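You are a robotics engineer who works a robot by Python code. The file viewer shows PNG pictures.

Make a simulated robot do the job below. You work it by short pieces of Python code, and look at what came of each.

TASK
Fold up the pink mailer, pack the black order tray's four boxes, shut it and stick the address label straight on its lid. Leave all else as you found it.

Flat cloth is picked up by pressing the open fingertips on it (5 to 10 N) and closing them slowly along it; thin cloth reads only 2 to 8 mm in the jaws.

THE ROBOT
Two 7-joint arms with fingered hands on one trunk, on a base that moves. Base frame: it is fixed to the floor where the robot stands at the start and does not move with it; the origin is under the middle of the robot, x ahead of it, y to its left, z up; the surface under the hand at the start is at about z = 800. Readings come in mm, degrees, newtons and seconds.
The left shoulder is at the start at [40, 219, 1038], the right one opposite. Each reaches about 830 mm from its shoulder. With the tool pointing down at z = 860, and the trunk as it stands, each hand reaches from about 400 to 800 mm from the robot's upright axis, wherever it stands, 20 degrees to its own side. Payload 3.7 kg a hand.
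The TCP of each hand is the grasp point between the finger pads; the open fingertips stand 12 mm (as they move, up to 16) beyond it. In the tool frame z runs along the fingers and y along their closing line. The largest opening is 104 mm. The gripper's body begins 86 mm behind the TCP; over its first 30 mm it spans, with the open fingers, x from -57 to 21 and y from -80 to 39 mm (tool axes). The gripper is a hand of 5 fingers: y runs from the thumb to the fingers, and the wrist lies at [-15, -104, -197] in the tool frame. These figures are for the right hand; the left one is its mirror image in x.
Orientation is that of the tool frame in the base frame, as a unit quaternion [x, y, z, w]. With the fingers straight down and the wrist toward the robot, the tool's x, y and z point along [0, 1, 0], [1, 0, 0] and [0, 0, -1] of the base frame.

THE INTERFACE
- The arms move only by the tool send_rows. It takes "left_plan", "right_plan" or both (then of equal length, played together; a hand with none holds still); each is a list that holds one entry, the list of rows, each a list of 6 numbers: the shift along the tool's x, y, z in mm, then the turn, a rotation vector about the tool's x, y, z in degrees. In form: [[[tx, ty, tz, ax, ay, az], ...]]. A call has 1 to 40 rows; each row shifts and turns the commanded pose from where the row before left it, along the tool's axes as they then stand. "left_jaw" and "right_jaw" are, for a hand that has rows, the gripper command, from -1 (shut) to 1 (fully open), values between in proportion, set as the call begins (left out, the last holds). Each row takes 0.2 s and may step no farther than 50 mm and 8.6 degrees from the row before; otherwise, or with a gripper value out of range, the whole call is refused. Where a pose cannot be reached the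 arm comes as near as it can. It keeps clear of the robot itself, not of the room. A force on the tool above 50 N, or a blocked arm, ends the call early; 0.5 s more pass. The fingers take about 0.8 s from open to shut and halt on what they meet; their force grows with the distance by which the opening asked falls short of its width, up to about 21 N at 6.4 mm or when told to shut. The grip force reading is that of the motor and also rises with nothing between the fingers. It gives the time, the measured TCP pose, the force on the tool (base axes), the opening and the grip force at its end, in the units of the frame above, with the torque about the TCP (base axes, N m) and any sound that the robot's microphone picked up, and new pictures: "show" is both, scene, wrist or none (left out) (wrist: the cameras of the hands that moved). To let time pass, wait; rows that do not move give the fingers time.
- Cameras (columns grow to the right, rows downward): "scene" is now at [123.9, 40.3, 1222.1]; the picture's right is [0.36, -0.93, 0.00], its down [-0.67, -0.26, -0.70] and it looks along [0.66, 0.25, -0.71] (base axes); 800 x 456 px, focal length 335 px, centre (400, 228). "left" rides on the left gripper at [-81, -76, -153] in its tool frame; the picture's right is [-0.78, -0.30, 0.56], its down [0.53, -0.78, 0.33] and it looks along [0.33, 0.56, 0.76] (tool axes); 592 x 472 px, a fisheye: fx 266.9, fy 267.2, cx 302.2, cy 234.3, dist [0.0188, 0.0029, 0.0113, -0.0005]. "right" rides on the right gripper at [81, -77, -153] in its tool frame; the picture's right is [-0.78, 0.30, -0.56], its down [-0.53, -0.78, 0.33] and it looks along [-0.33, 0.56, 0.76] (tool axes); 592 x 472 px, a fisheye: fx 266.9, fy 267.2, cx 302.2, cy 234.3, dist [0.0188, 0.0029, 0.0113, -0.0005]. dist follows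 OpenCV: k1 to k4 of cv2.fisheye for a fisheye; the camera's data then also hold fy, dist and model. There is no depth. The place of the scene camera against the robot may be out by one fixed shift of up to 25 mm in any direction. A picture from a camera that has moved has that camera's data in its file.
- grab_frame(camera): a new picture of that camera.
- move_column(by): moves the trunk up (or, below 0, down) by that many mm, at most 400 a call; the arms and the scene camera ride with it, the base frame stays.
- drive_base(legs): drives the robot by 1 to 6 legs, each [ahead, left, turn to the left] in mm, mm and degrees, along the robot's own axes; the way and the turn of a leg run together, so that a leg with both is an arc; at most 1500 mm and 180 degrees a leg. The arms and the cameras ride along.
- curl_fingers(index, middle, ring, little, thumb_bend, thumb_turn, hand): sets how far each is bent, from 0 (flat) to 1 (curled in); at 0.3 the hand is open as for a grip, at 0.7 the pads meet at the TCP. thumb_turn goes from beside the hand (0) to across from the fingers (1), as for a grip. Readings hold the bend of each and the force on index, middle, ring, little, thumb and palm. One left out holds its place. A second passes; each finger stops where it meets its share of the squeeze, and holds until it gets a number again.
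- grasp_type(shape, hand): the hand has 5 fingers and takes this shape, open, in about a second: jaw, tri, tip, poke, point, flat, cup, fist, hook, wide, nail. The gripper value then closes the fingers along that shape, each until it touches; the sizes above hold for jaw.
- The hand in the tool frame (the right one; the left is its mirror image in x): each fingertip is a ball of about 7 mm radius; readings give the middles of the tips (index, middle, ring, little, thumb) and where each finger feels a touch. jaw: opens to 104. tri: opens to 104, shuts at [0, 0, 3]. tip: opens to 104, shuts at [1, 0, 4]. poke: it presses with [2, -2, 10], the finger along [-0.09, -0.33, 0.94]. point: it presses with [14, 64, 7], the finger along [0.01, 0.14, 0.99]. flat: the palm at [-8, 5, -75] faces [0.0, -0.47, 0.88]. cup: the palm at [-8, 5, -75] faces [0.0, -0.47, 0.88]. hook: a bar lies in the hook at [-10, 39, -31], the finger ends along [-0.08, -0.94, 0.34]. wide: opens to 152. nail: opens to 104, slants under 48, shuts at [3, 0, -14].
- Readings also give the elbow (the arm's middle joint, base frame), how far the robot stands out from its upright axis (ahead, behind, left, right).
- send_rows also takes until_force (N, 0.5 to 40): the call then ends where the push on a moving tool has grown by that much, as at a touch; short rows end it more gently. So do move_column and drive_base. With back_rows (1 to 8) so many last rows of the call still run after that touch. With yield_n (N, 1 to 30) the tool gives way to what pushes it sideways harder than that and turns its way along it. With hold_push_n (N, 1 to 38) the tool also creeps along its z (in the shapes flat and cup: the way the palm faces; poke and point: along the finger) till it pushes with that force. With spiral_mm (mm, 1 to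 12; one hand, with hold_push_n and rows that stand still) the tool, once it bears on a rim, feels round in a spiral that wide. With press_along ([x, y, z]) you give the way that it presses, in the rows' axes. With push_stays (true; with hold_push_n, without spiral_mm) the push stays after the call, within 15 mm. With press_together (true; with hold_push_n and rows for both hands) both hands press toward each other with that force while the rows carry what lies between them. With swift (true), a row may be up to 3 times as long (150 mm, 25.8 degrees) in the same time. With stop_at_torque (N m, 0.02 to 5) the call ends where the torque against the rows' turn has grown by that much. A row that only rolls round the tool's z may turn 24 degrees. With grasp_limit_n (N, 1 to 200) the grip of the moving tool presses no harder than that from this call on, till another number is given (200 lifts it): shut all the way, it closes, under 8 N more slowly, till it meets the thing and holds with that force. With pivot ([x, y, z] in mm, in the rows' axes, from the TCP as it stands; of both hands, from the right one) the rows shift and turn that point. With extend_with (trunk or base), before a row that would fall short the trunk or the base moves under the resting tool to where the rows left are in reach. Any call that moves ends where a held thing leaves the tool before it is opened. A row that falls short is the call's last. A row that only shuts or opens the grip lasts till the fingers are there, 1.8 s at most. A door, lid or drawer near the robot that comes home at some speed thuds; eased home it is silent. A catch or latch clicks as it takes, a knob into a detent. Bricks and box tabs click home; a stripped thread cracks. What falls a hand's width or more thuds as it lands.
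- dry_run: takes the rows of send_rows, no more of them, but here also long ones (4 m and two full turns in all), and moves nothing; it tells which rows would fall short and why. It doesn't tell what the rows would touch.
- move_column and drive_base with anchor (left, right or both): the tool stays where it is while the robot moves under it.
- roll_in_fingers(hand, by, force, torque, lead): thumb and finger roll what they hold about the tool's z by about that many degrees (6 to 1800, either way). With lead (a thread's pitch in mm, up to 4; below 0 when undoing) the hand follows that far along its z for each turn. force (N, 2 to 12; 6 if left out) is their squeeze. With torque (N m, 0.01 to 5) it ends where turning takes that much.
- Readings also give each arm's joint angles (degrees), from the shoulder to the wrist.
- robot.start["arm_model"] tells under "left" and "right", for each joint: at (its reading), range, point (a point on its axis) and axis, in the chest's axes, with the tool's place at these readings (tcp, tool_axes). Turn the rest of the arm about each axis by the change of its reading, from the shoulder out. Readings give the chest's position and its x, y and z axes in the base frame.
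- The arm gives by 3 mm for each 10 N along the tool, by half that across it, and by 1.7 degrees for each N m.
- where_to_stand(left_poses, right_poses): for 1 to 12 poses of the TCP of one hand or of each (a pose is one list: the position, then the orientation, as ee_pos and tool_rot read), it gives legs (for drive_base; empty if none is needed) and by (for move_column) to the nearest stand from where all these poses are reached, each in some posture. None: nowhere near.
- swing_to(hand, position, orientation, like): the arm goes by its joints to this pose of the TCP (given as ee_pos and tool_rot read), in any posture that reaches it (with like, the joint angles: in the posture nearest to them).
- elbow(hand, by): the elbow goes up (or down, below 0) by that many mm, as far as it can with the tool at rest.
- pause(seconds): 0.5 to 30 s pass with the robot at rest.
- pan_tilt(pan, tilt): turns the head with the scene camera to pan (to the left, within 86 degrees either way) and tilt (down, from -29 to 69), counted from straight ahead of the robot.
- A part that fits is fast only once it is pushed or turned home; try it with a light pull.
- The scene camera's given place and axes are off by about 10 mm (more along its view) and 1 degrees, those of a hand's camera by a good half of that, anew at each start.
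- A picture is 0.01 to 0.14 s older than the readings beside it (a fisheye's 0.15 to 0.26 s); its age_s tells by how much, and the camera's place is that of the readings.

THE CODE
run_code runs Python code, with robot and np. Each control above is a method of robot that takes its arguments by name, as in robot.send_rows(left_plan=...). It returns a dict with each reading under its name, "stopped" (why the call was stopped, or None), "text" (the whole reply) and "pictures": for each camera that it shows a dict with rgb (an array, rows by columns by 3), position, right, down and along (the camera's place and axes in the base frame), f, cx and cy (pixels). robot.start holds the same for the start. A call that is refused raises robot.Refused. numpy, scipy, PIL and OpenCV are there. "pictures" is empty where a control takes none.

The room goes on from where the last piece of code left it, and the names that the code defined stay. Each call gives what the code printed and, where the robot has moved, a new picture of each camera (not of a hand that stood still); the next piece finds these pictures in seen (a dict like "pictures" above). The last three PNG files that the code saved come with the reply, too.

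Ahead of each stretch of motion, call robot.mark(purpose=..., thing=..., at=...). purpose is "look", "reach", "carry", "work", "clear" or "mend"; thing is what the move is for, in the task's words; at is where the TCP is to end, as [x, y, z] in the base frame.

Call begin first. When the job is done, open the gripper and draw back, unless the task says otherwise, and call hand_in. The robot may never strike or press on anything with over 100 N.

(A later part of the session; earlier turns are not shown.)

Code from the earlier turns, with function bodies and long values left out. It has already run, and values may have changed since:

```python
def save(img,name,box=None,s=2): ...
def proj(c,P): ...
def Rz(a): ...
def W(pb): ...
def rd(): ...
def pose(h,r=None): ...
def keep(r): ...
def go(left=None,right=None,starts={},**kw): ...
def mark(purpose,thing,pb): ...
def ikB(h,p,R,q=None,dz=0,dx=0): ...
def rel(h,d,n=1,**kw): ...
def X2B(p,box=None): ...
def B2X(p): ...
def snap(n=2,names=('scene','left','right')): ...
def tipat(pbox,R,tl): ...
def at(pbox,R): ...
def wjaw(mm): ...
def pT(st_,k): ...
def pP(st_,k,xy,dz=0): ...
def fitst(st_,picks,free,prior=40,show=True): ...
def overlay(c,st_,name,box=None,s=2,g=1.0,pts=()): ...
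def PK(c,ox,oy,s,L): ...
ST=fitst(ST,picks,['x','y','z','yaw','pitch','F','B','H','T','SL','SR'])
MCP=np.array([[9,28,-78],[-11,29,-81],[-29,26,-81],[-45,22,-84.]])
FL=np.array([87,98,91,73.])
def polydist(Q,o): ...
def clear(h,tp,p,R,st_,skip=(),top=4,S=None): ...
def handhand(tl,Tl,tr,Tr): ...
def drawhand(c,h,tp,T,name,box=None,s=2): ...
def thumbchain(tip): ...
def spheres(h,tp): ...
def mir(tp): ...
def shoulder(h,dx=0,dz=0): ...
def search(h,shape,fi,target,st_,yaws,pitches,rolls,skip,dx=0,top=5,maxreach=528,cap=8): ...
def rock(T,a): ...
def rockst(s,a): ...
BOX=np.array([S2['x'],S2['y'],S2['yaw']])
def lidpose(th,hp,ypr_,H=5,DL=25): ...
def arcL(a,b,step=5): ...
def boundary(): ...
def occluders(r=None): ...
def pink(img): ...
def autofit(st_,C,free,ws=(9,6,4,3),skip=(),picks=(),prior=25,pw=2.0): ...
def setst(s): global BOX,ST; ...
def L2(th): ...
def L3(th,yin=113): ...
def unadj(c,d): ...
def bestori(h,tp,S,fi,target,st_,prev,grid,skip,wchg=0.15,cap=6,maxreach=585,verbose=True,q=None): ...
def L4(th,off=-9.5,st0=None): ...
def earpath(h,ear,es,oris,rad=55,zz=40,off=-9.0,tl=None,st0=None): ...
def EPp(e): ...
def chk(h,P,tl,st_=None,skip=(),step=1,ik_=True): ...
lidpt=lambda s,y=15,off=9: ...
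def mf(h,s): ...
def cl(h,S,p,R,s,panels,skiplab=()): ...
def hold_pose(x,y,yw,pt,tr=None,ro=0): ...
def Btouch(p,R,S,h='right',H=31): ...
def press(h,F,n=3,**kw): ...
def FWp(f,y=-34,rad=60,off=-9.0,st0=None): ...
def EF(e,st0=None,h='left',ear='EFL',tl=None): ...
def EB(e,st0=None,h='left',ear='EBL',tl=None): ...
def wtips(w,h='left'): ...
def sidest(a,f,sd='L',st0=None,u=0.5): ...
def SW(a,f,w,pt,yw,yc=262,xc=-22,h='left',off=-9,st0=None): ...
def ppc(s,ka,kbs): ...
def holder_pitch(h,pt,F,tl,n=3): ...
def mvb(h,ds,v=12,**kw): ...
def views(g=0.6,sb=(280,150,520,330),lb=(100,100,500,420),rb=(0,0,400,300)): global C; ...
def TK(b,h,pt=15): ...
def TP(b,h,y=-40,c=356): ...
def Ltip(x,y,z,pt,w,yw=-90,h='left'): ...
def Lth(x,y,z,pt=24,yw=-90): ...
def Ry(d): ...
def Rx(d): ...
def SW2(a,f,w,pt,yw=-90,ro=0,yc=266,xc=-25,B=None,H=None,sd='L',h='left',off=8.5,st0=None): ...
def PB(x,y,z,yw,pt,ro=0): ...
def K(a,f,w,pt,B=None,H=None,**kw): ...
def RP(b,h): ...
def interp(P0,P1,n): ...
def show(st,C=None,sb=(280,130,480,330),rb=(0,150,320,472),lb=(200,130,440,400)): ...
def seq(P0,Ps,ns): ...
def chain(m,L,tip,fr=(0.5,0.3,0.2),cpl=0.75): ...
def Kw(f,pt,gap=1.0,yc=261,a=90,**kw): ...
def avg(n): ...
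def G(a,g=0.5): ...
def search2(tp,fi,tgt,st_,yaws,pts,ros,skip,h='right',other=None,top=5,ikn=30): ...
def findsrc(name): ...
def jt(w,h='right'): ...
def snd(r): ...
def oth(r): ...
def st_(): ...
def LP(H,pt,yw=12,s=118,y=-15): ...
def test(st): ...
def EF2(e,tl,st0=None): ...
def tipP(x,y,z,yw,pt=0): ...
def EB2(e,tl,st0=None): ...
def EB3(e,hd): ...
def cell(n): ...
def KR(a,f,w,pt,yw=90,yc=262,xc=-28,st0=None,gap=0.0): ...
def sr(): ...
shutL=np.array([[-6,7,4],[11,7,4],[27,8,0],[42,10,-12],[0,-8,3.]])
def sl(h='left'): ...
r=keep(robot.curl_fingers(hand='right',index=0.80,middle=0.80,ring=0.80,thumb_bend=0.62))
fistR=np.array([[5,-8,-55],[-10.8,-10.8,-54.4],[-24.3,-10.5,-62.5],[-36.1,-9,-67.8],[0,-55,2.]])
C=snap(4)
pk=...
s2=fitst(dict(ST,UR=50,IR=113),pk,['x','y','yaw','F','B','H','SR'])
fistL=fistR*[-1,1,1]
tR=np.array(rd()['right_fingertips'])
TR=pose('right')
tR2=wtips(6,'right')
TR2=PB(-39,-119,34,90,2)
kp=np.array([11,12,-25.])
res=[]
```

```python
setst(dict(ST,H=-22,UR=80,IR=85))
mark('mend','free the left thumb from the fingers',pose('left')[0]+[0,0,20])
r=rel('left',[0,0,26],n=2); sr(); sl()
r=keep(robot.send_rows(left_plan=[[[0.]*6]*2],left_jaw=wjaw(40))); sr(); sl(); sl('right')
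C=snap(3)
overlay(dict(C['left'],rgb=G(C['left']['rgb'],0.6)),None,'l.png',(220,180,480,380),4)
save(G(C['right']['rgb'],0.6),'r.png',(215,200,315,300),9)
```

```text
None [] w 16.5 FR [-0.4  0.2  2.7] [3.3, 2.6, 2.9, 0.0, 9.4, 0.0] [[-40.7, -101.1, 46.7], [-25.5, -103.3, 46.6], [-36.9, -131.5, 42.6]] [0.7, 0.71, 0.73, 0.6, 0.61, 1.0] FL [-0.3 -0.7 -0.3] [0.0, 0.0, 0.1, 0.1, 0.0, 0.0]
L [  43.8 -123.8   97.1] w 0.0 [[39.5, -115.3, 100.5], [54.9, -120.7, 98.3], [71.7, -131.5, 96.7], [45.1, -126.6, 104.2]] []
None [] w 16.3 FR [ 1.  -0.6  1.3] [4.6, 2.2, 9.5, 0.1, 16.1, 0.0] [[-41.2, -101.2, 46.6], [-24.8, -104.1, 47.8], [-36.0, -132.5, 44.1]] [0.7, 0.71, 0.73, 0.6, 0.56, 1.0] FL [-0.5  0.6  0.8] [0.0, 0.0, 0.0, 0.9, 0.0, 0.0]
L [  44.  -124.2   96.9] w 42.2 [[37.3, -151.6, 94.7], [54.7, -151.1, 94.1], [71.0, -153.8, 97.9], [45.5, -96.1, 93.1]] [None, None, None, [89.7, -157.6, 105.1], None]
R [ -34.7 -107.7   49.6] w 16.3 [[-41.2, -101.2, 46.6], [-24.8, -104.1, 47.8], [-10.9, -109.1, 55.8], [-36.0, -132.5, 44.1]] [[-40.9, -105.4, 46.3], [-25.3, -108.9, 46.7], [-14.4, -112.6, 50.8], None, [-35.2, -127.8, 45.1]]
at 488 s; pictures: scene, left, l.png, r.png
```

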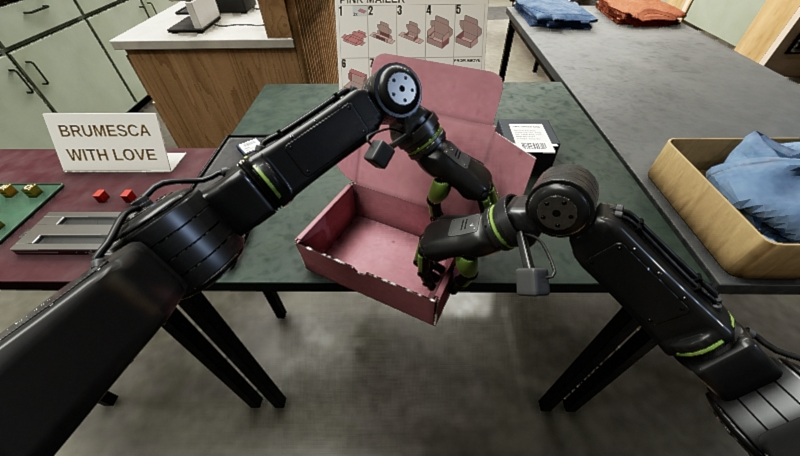

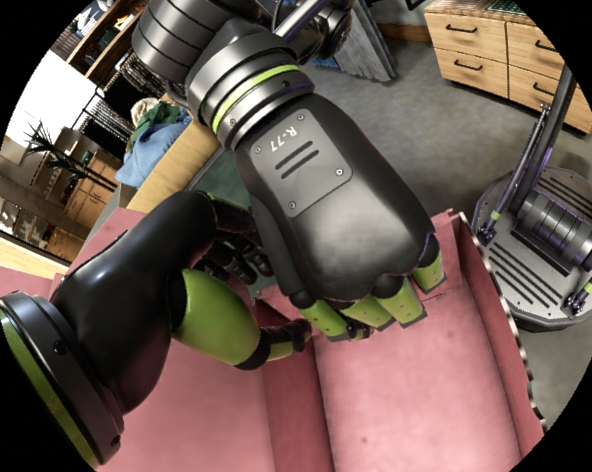

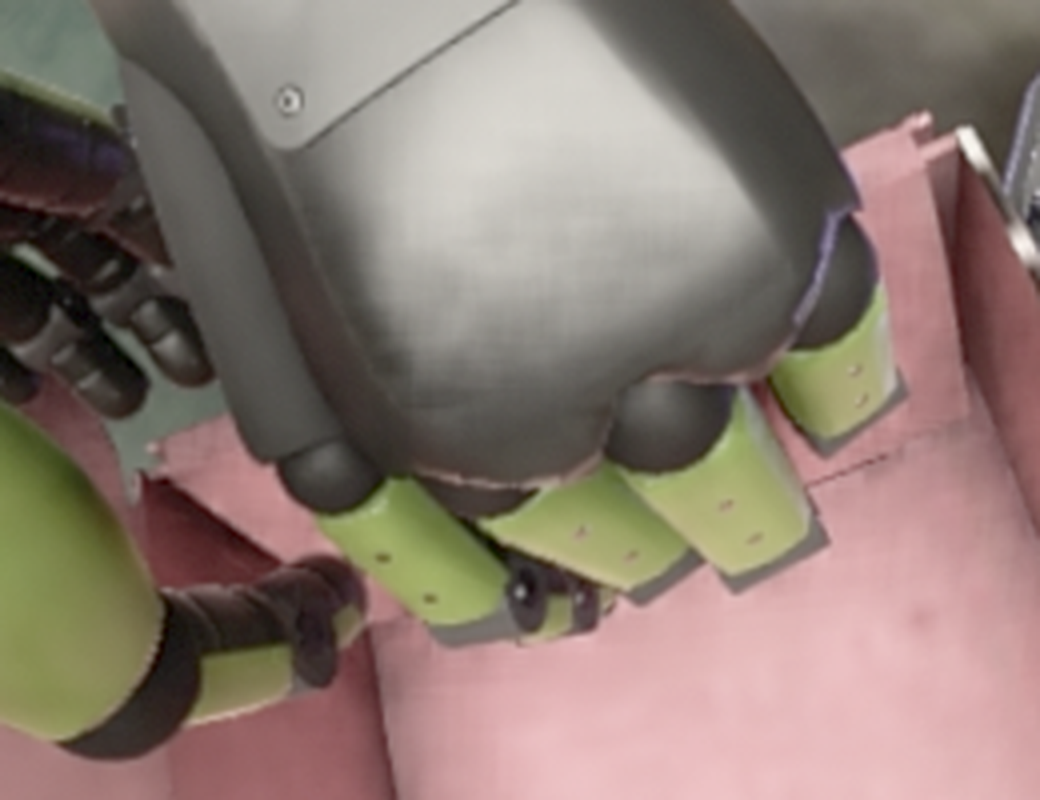

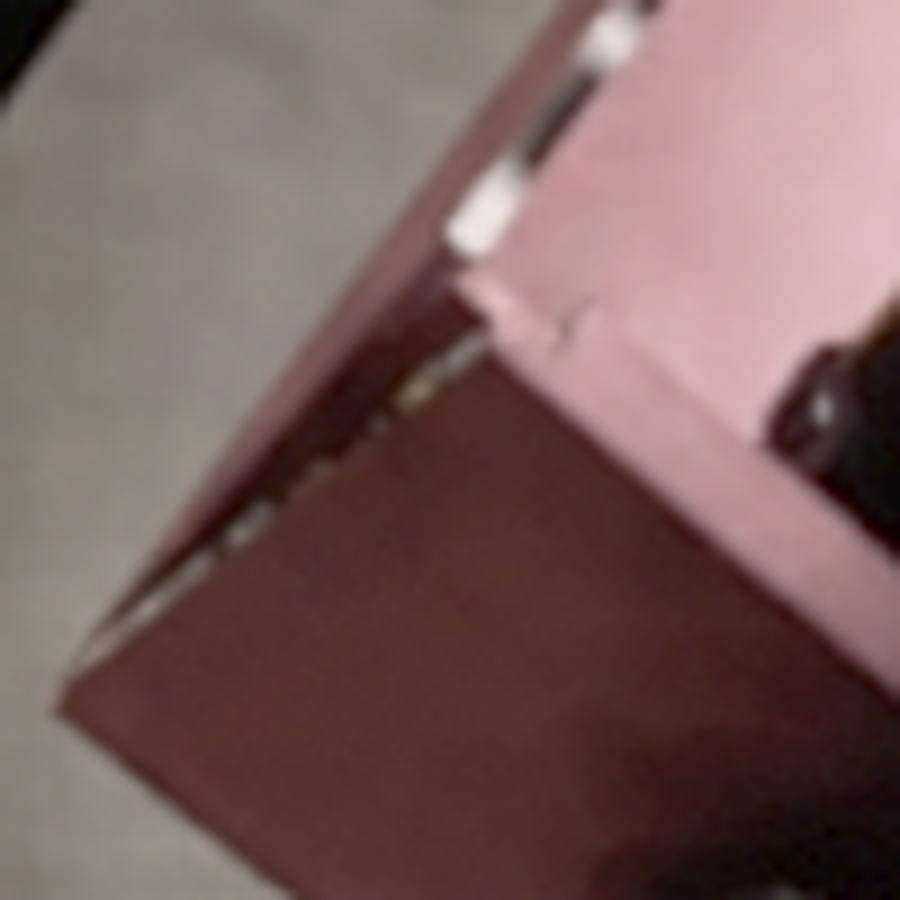

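```python
C=snap(5)
save(G(C['scene']['rgb'],0.7),'s.png',(270,130,560,350),3.6)
save(G(C['left']['rgb'],0.6),'l.png',(415,195,485,295),10)
save(G(C['right']['rgb'],0.6),'r.png',(180,60,460,380),3.2)
```

```text
at 488 s; pictures: s.png, l.png, r.png
```

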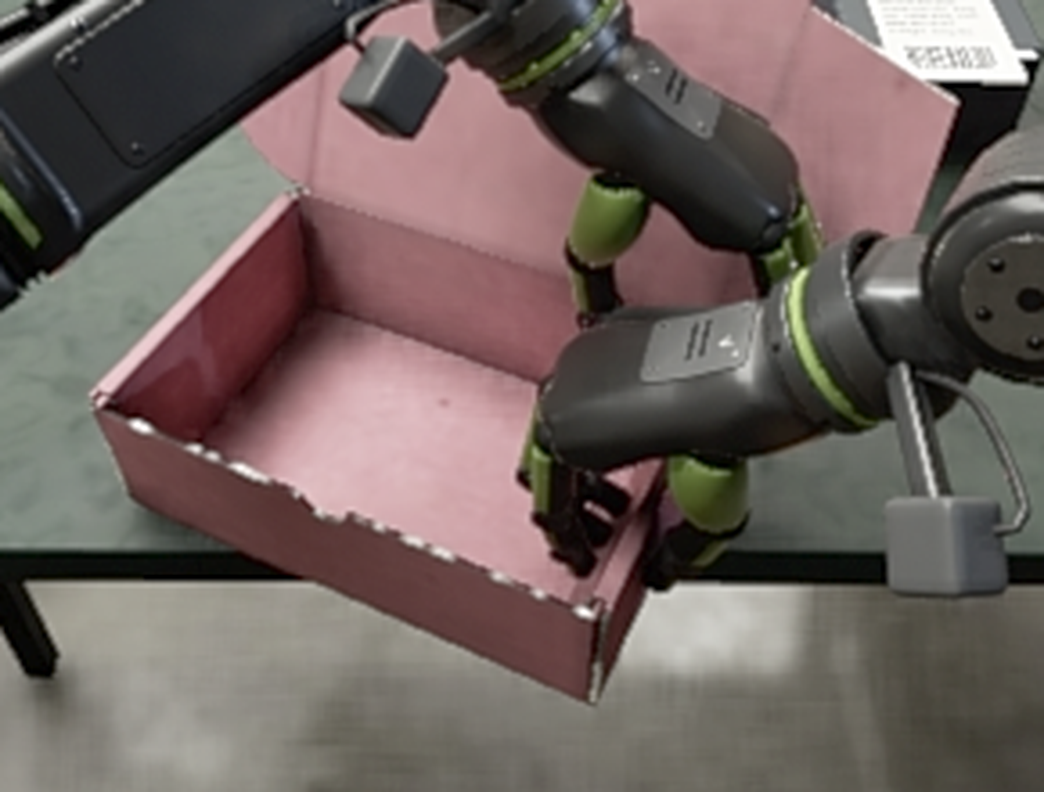

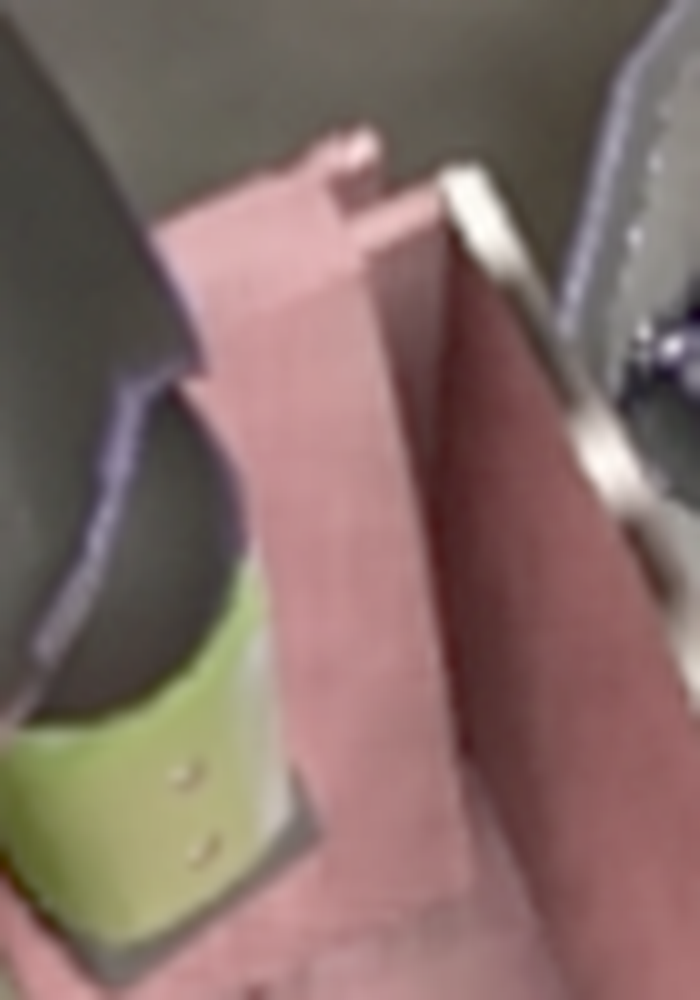

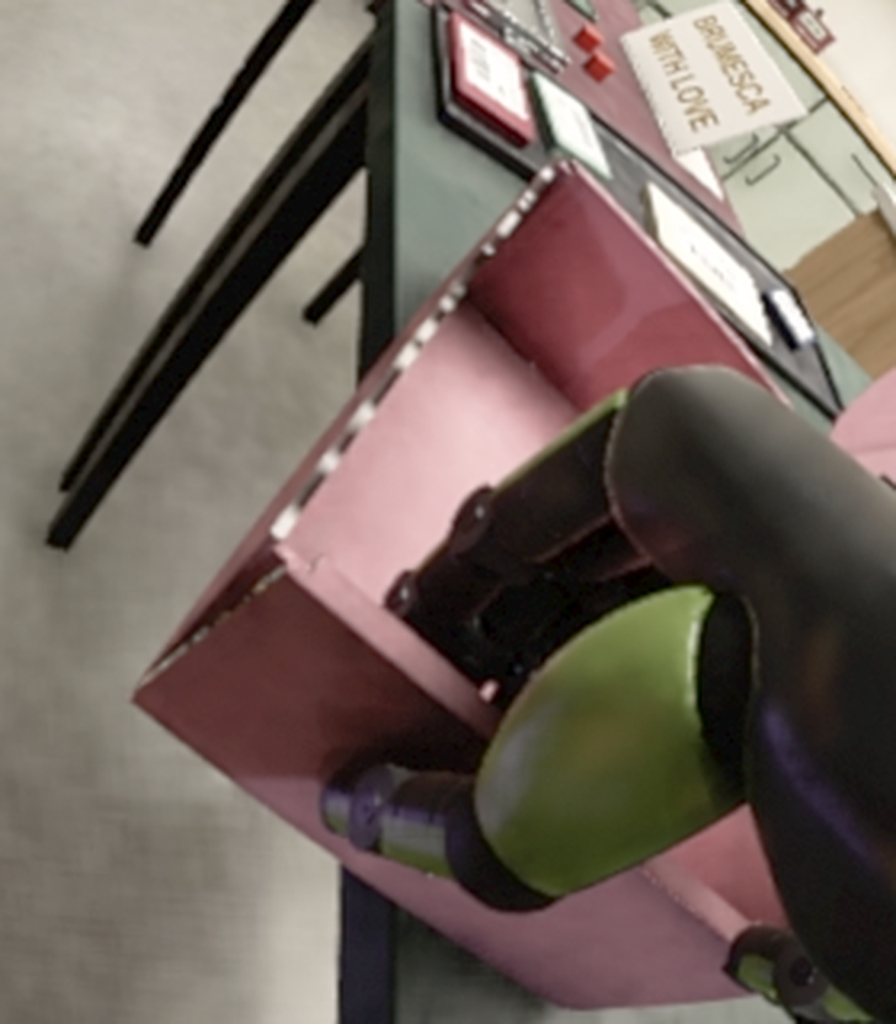

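```python
pk=PK(C['scene'],270,130,3.6,[('F',(-80,-121),(592,702)),('F',(-158.8,-121),(597,615)),('F',(-158.8,121),(98,407)),('F',(-80,121),(131,497)),('B',(159.3,121),(297,188)),('B',(80,116),(316,304))])
pk+=PK(C['left'],415,195,10,[('F',(-158.8,-121),(458,175)),('SR',(-81.3,-203.3),(368,138)),('IR',(-74.5,-286.4),(470,893))])
pk+=PK(C['right'],180,60,3.2,[('F',(-80,-121),(134,697)),('SR',(81.3,-123.5),(570,1008)),('F',(-158.8,-121),(278,533)),('SR',(-81.3,-203.3),(288,566)),('F',(-158.8,121),(555,165))])
s2=fitst(dict(ST,yaw=-27,x=-150,y=35,UR=70,IR=93),pk,['x','y','z','yaw','roll','pitch','F','B','SR','IR'])
for U in (40,55,70,80,90):
    s=dict(s2,UR=U,IR=s2['UR']+s2['IR']-U)
    f=lambda k,xy,o: np.round((proj(C['left'],W(pP(s,k,xy,o)))-[415,195])*10)
    a=f('SR',(-81.3,-203.3),0)
    print(U,'wall corner',a,'strip outer',f('UR',(-74.5,-203.3),-1.25)-a,'strip inner',f('UR',(-74.5,-209),-1.25)-a,'inner top',f('IR',(-74.5,-209),-1.25)-a,'bottom',f('IR',(-74.5,-286.4),-1.25)-a)
print('seen',np.array([318,175])-[368,138],np.array([362,272])-[368,138],np.array([470,893])-[368,138])
overlay(C['scene'],s2,'s.png',(270,130,560,350),3.6)
overlay(dict(C['left'],rgb=G(C['left']['rgb'],0.7)),s2,'l.png',(240,170,592,472),3)
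```

```text
{'x': -154.1, 'y': 27.4, 'z': 2.5, 'yaw': -25.9, 'roll': -0.5, 'pitch': 0.3, 'F': 86.0, 'B': 86.6, 'SR': 88.5, 'IR': 91.3} res [0.4 0.2 1.5 3.1 0.3 0.6 2.7 3.1 2.9 1.6 1.3 2.1 1.3 1.7]
40 wall corner [399. 139.] strip outer [-98.  24.] strip inner [-80.  35.] inner top [-65.  64.] bottom [ 97. 735.]
55 wall corner [399. 139.] strip outer [-97.  26.] strip inner [-71.  57.] inner top [-58.  85.] bottom [102. 749.]
70 wall corner [399. 139.] strip outer [-95.  28.] strip inner [-63.  78.] inner top [-52. 104.] bottom [105. 761.]
80 wall corner [399. 139.] strip outer [-94.  30.] strip inner [-59.  91.] inner top [-49. 114.] bottom [106. 766.]
90 wall corner [399. 139.] strip outer [-93.  32.] strip inner [-56. 102.] inner top [-47. 123.] bottom [106. 770.]
seen [-50  37] [ -6 134] [102 755]
at 488 s; pictures: s.png, l.png
```

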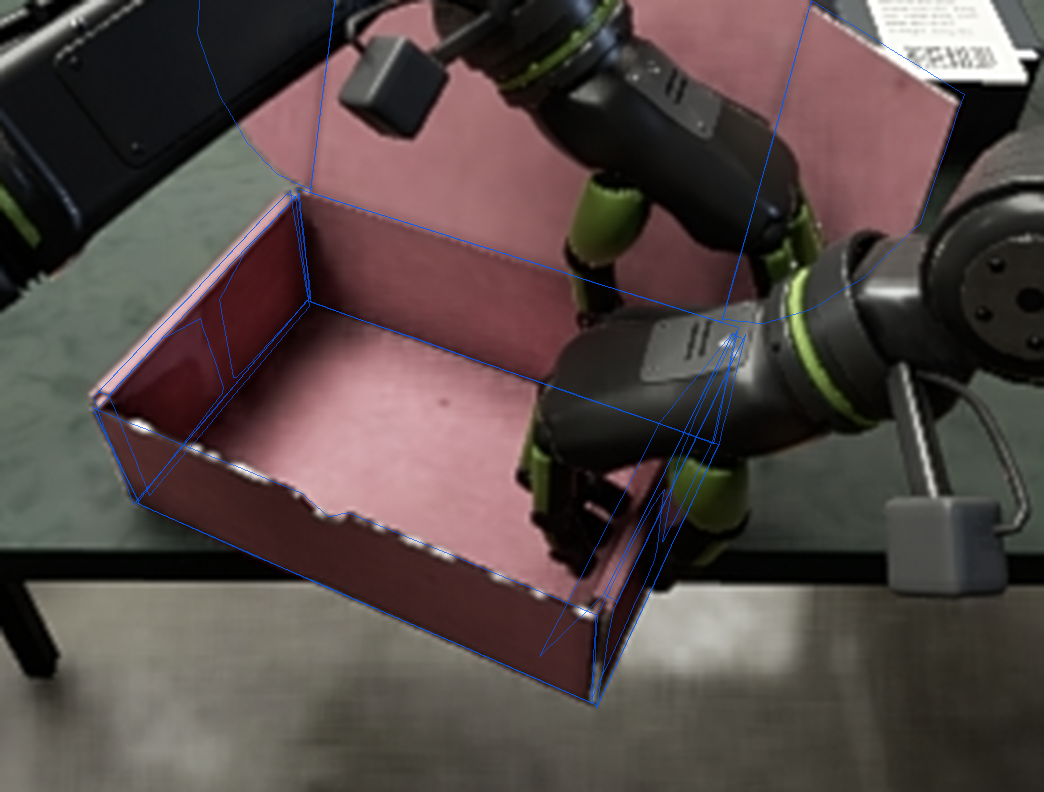

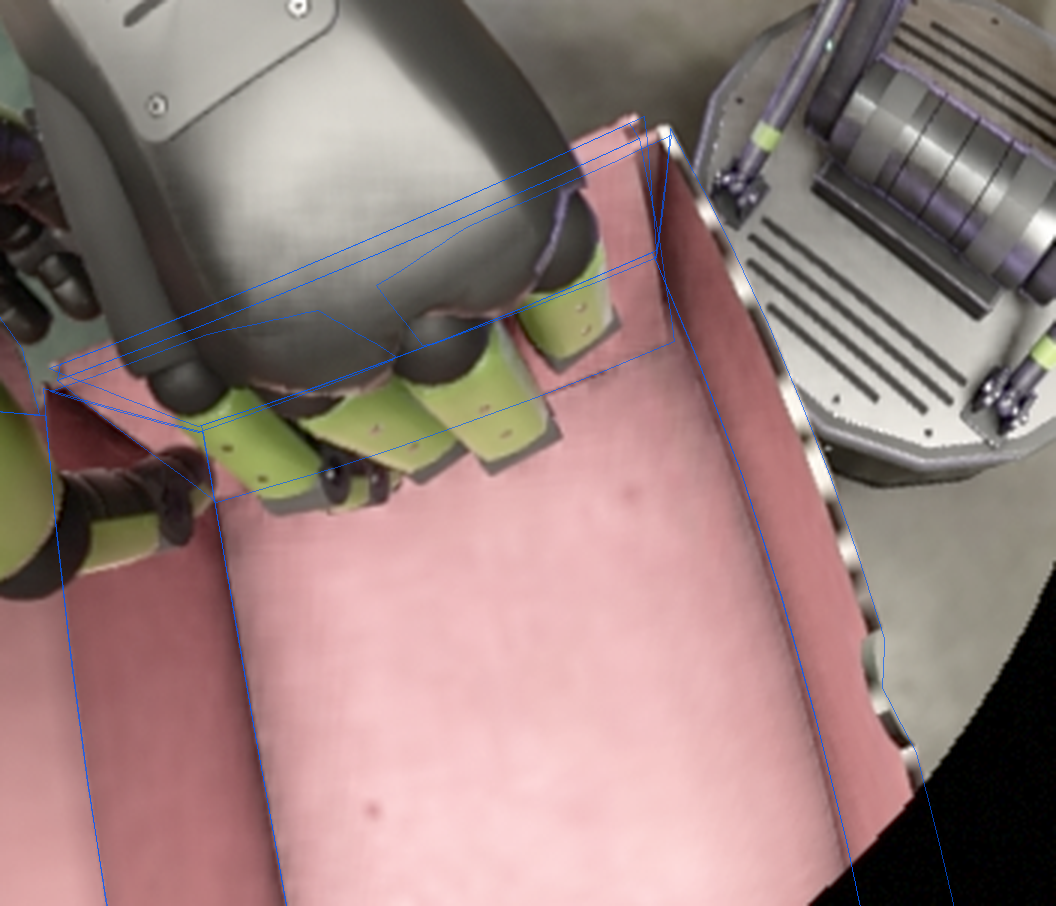

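```python
setst(dict(s2,z=2.0,roll=0,pitch=0,SR=89.5,UR=85,IR=76))
sl('right'); sl()
TRl=PB(-38,-111,27,94,8)
tw=wtips(33,'right'); tLn=np.array(rd()['left_fingertips'])
print(clear('right',tw,*TRl,ST,[],5),handhand(tLn,pose('left'),tw,TRl),ikB('right',*TRl)[1][:50])
mid=PB(-38,-112,40,96,7)
print(clear('right',wtips(30,'right'),*mid,ST,[],3))
```

```text
R [ -38.1 -105.3   49.6] w 16.3 [[-45.7, -100.2, 46.6], [-29.1, -100.0, 47.8], [-14.5, -102.4, 55.8], [-34.9, -130.0, 44.1]] [[-44.7, -104.2, 46.3], [-28.7, -104.8, 46.7], [-17.3, -106.5, 50.8], None, [-35.0, -125.2, 45.1]]
L [  42.2 -107.    96.9] w 42.2 [[40.7, -135.2, 94.7], [57.7, -131.6, 94.1], [74.2, -131.2, 97.9], [38.5, -79.1, 93.1]] [None, None, None, [93.3, -131.5, 105.1], None]
[(1.5, 'SR', 't3'), (2.2, 'IR', 'i3'), (4.6, 'EFR', 't3'), (12.1, 'UR', 't1'), (13.6, 'base', 't3')] (13.8, 'i1', 'palm') e   0 a  0 mar  29 q[ 39.  40. -48. 115.  67. -63.
[(0.9, 'SR', 't3'), (3.7, 'IR', 'i3'), (4.2, 'EFR', 't3')]
at 488 s; pictures: none, as the robot has not moved
```

```python
mark('work','press the right inner wall home',TRl[0])
r=go(right=interp(pose('right'),TRl,3),right_jaw=wjaw(31),grasp_limit_n=200); sr(); sl('right')
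T2=PB(-38,-116,25,94,6)
r=go(right=interp(TRl,T2,3)+[T2]*2,starts={'right':TRl},right_jaw=-1); sr(); sl('right'); print(r['right_finger_force'])
C=snap(4)
overlay(dict(C['left'],rgb=G(C['left']['rgb'],0.6)),None,'l.png',(220,180,480,380),4)
save(G(C['right']['rgb'],0.6),'r.png',(190,130,400,340),4.5)
```

```text
None [] w 34.5 FR [ 0.3 -0.1  2.1] [0.6, 0.7, 0.0, 0.1, 2.0, 0.0] [[-46.0, -88.8, 25.9], [-29.3, -87.3, 25.4], [-36.3, -139.5, 19.2]] [0.58, 0.58, 0.55, 0.57, 0.55, 1.0] FL [ 0.4 -0.1 -0.4] [0.1, 0.0, 0.0, 0.0, 0.1, 0.1]
R [ -38.1 -111.3   26. ] w 34.5 [[-46.0, -88.8, 25.9], [-29.3, -87.3, 25.4], [-11.2, -83.1, 28.8], [-36.3, -139.5, 19.2]] [[-45.6, -93.6, 22.7], [-28.2, -93.4, 22.2], None, None, [-36.2, -132.4, 18.8]]
None [] w 15.2 FR [-0.1 -0.2  0.6] [9.1, 5.2, 0.1, 0.1, 14.5, 0.1] [[-44.2, -104.6, 23.5], [-27.1, -102.9, 24.0], [-36.6, -129.3, 22.3]] [0.69, 0.69, 0.68, 0.69, 0.63, 1.0] FL [-1.  -0.7  0.2] [0.0, 0.0, 0.1, 0.0, 0.0, 0.1]
R [ -37.2 -115.1   25.4] w 15.2 [[-44.2, -104.6, 23.5], [-27.1, -102.9, 24.0], [-11.7, -102.0, 27.5], [-36.6, -129.3, 22.3]] [[-43.4, -108.1, 22.9], [-26.4, -108.1, 24.1], None, None, [-36.8, -124.0, 22.6]]
20.7
at 491 s; pictures: scene, right, l.png, r.png
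```

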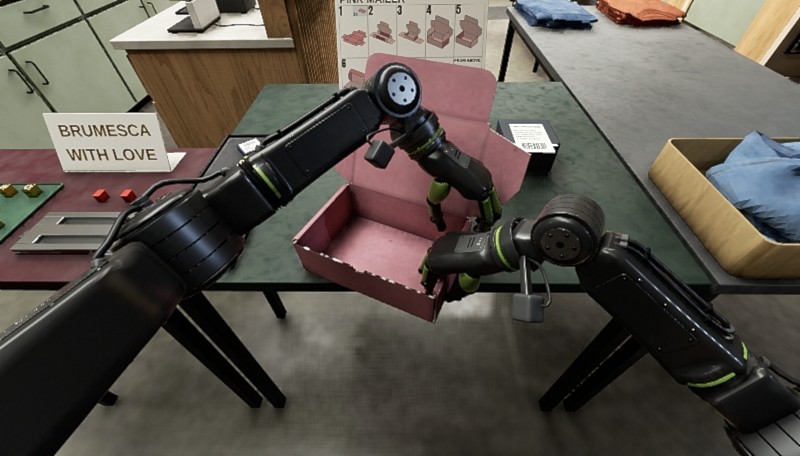

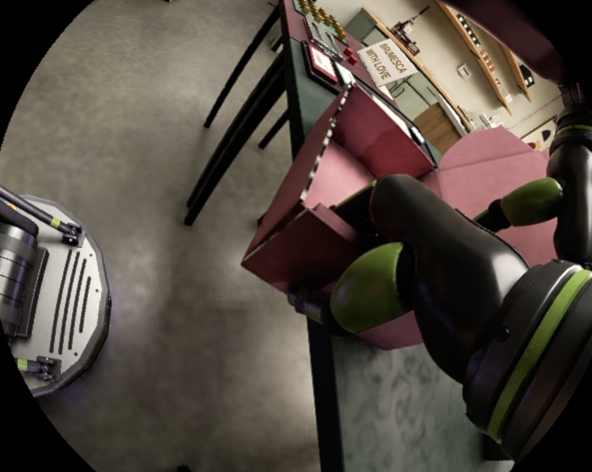

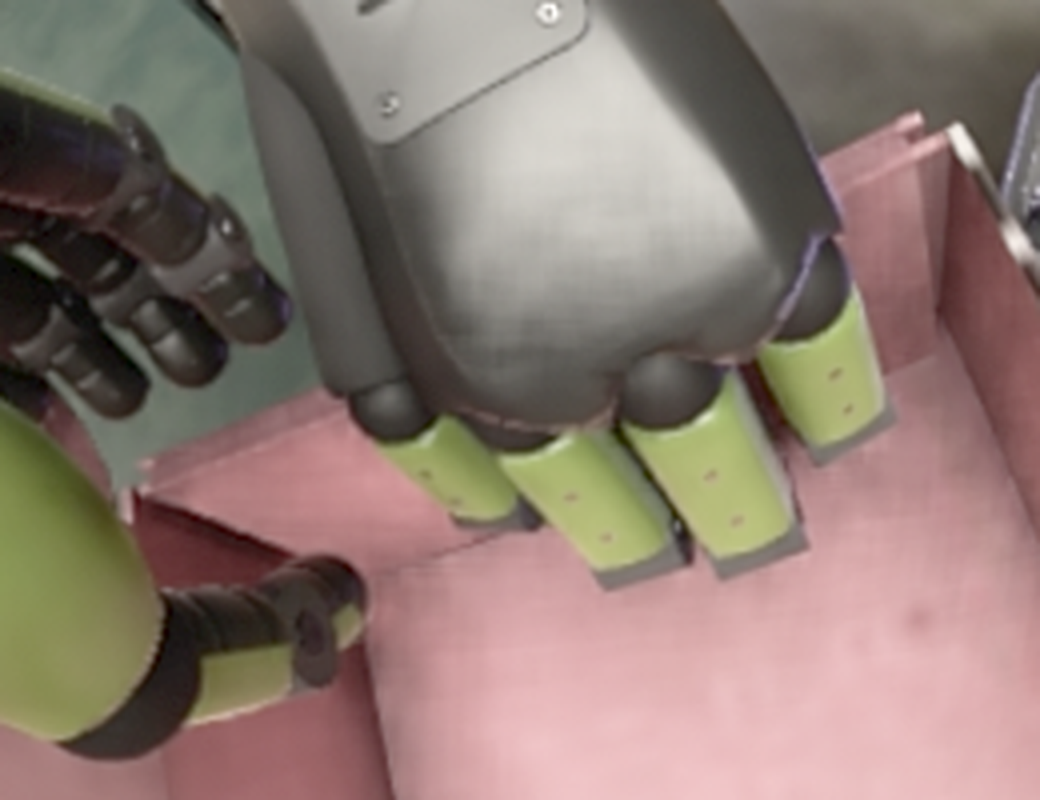

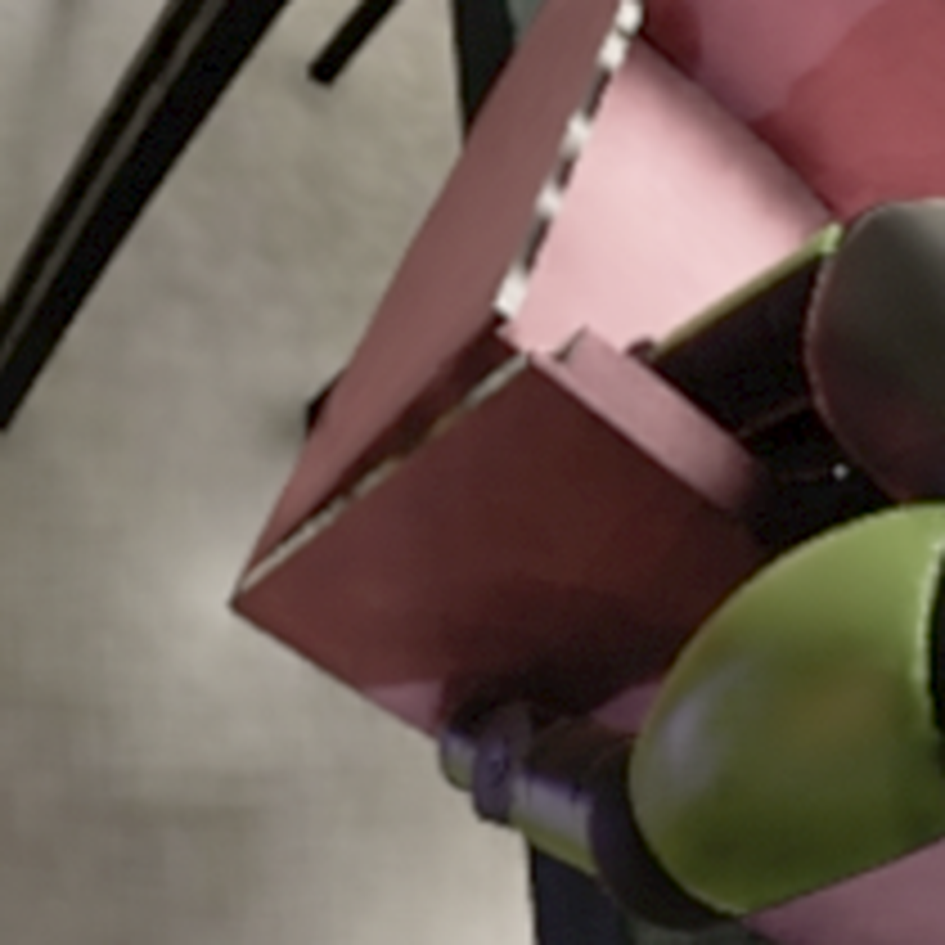

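```python
save(G(C['scene']['rgb'],0.7),'s0.png',(270,130,560,350),3.6)
s3=autofit(dict(ST,UR=58,IR=114),C,['x','y','yaw'],skip=('EFL','EBL','IL','UL','EFR','EBR','UR','IR','DR','DL','H','T'),ws=(5,4,3))
overlay(C['scene'],s3,'s.png',(270,130,560,350),3.6)
overlay(dict(C['left'],rgb=G(C['left']['rgb'],0.7)),s3,'l.png',(240,170,592,472),3)
overlay(dict(C['right'],rgb=G(C['right']['rgb'],0.6)),s3,'r.png',(180,60,460,380),3.2)
```

```text
{'x': (-152.9, 10.4), 'y': (26.8, 22.8), 'yaw': (-24.4, 0.7)} [8] med 0.22
at 491 s; pictures: s.png, l.png, r.png
```

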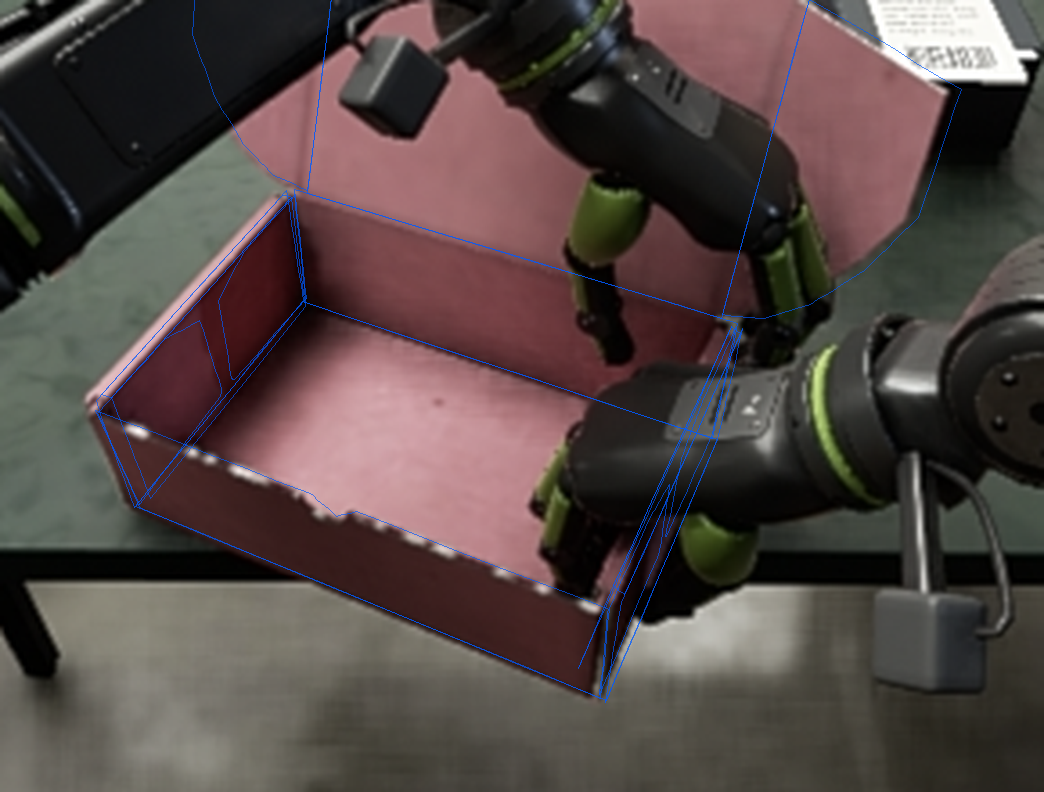

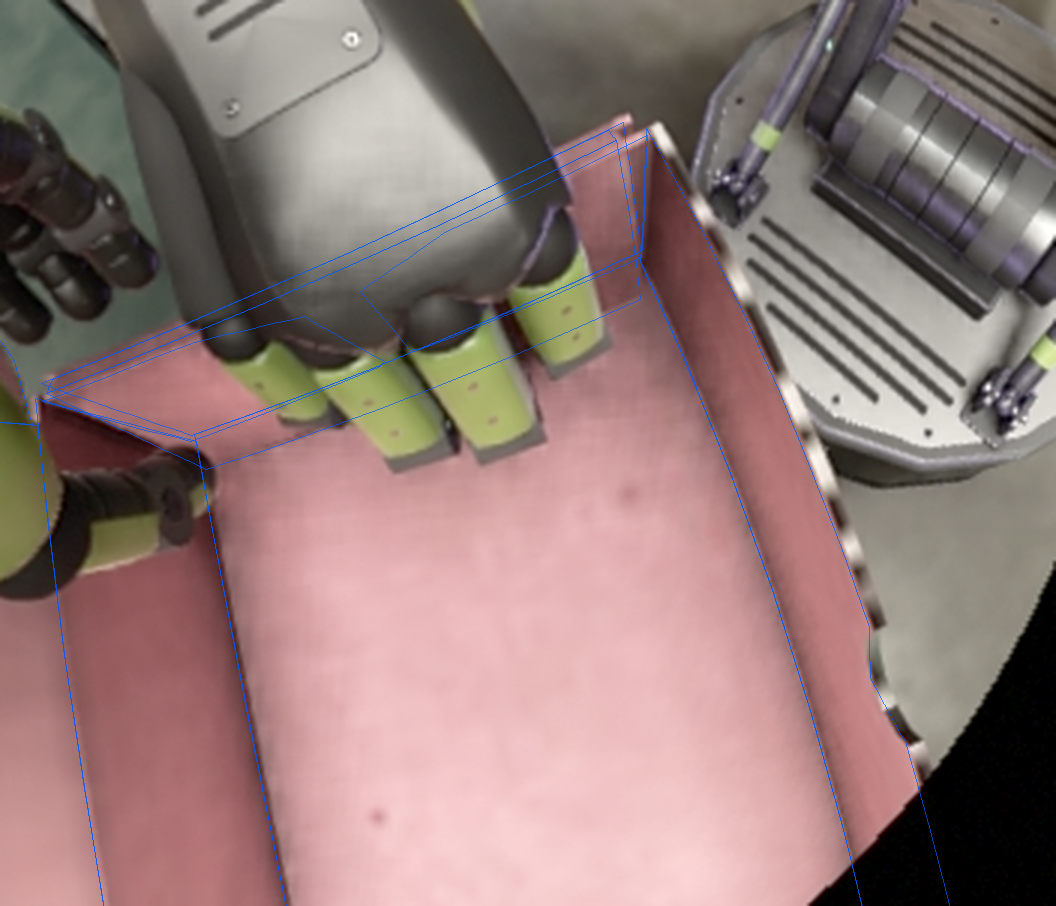

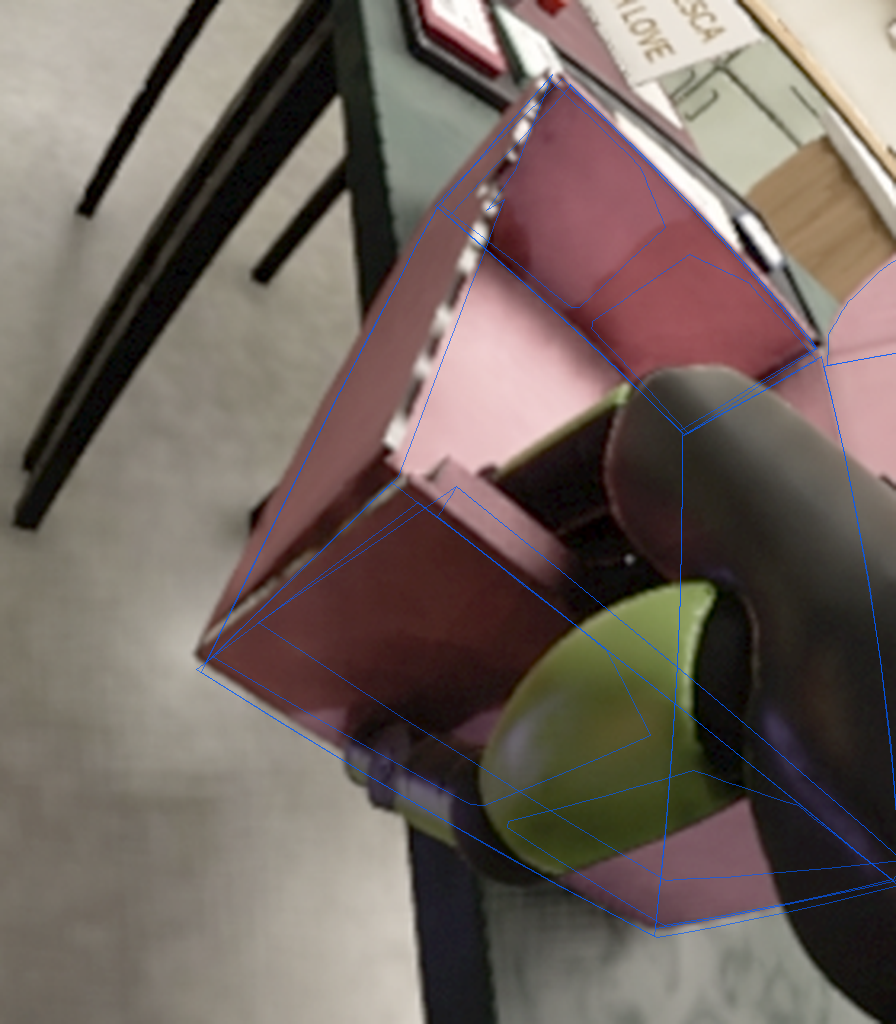

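```python
setst(dict(ST,x=-155,y=29.3,yaw=-25.2,UR=58,IR=114,SR=90))
tR=np.array(rd()['right_fingertips']); TR=pose('right')
Rk=PB(0,0,0,-86,10,-2)[1]; pk_=X2B([47,-119,86])-Rk@kp
print(B2X(pk_),clear('left',fistL,pk_,Rk,ST,[(k,['i1','m1','i2','m2','r2']) for k in('UR','IR','SR','EBR')],4),handhand(fistL,(pk_,Rk),tR,TR),ikB('left',pk_,Rk)[1][:50],pP(ST,'UR',(47,-209)))
hi=(pk_+[0,0,46]+Rz(BOX[2])@[-2,0,0],Rk)
print(B2X(hi[0]),clear('left',wtips(40,'left'),*hi,ST,[],3),clear('left',shutL,*hi,ST,[],3))
mark('reach','top of the right side wall',pk_)
r=go(left=interp(pose('left'),hi,2))
r=keep(robot.curl_fingers(hand='left',index=1,middle=1,ring=1,little=1,thumb_bend=0.3))
sl(); print(rd()['left_fingertips'],rd()['left_bend']); sr()
```

```text
[  34.6 -112.3   59.7] [(2.3, 'UR', 'r1'), (3.1, 'IR', 'r1'), (6.4, 'SR', 'r1'), (9.4, 'DR', 'l1')] (-0.9, 'i1', 'palm') e   0 a  0 mar  27 q[ 68.   4. -64.  57. 102. -79. [-163.   -98.1   84.8]
[  32.6 -112.3  105.7] [(16.9, 'DR', 'l3'), (19.6, 'UR', 'm3'), (20.0, 'SR', 'm3')] [(9.3, 'UR', 'm3'), (9.9, 'IR', 'm3'), (13.6, 'SR', 'm3')]
L [  32.6 -112.4  107. ] w 35.0 [[27.9, -98.4, 117.8], [42.2, -100.4, 121.0], [56.9, -98.2, 121.7], [33.1, -55.2, 95.3]] []
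[[-4.0, -12.3, -13.0], [10.0, -8.7, -16.1], [24.7, -9.6, -17.5], [35.9, -7.2, -22.1], [5.0, -58.2, 1.7]] [0.8, 0.8, 0.79, 0.78, 0.35, 1.0]
None [] w 9.2 FR [ 0.7 -0.1  1. ] [9.7, 5.4, 0.0, 1.3, 16.3, 0.0] [[-43.5, -108.4, 23.8], [-27.0, -107.4, 23.4], [-37.5, -126.0, 24.0]] [0.7, 0.7, 0.69, 0.71, 0.65, 1.0] FL [-0.3  0.5  0.2] [0.0, 0.1, 0.0, 0.0, 0.0, 0.0]
at 493 s; pictures: scene, left
```

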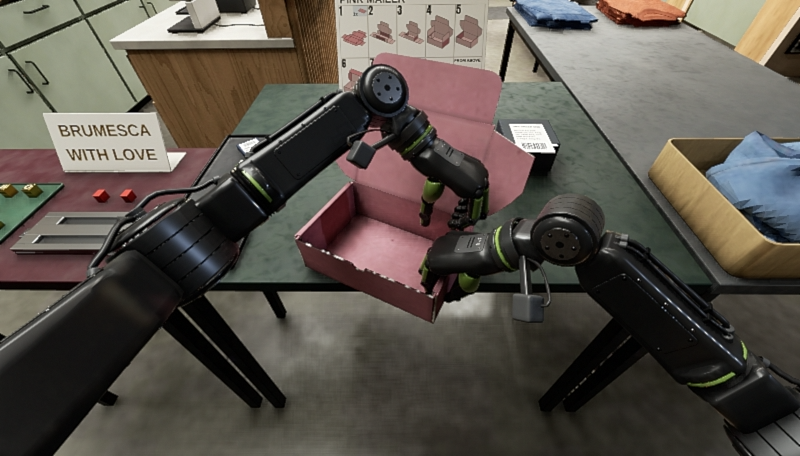

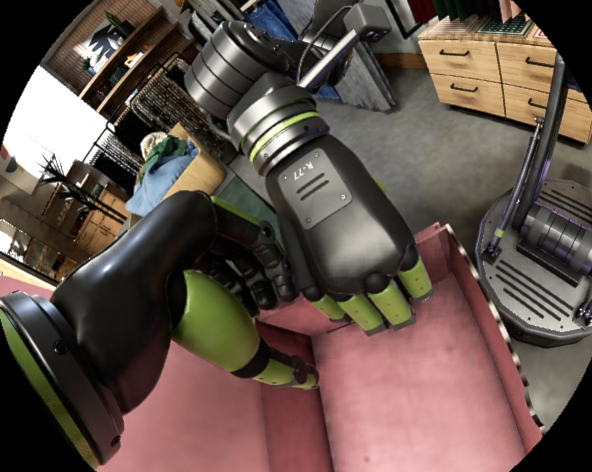

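```python
pk_=X2B([52,-119,86])-Rk@kp
print(handhand(fistL,(pk_,Rk),tR,TR))
mark('work','press the top of the right side wall down',pk_)
r=go(left=interp(pose('left'),(pk_+[0,0,20],Rk),4)); sl(); print(rd()['left_fingertips'],rd()['left_bend']); sr()
if min(rd()['left_bend'][:3])>0.93:
    r=rel('left',[0,0,-28],n=6,until_force=6); sl(); sr()
C=snap(3)
overlay(dict(C['left'],rgb=G(C['left']['rgb'],0.6)),None,'l.png',(180,150,480,400),3.5)
save(G(C['scene']['rgb'],0.7),'s.png',(380,130,560,330),5)
```

```text
(4.0, 'i1', 'palm')
L [  38.8 -111.    78.3] w 37.3 [[33.8, -87.5, 106.2], [47.3, -85.0, 116.7], [59.8, -80.3, 117.7], [39.2, -52.6, 67.1]] []
[[-4.3, -18.8, -31.4], [9.0, -18.4, -42.5], [21.8, -21.9, -44.6], [32.6, -20.0, -43.6], [5.0, -59.2, 1.0]] [0.87, 0.92, 0.91, 0.88, 0.35, 1.0]
None [] w 9.3 FR [-0.1 -0.1 -0.3] [9.9, 5.4, 0.1, 1.0, 16.4, 0.1] [[-43.4, -108.4, 24.0], [-26.8, -107.5, 23.6], [-37.0, -125.6, 23.4]] [0.7, 0.7, 0.7, 0.7, 0.65, 1.0] FL [ 0.4 -0.2 -0.5] [0.0, 0.0, 0.0, 0.0, 0.1, 0.0]
at 494 s; pictures: scene, left, l.png, s.png
```

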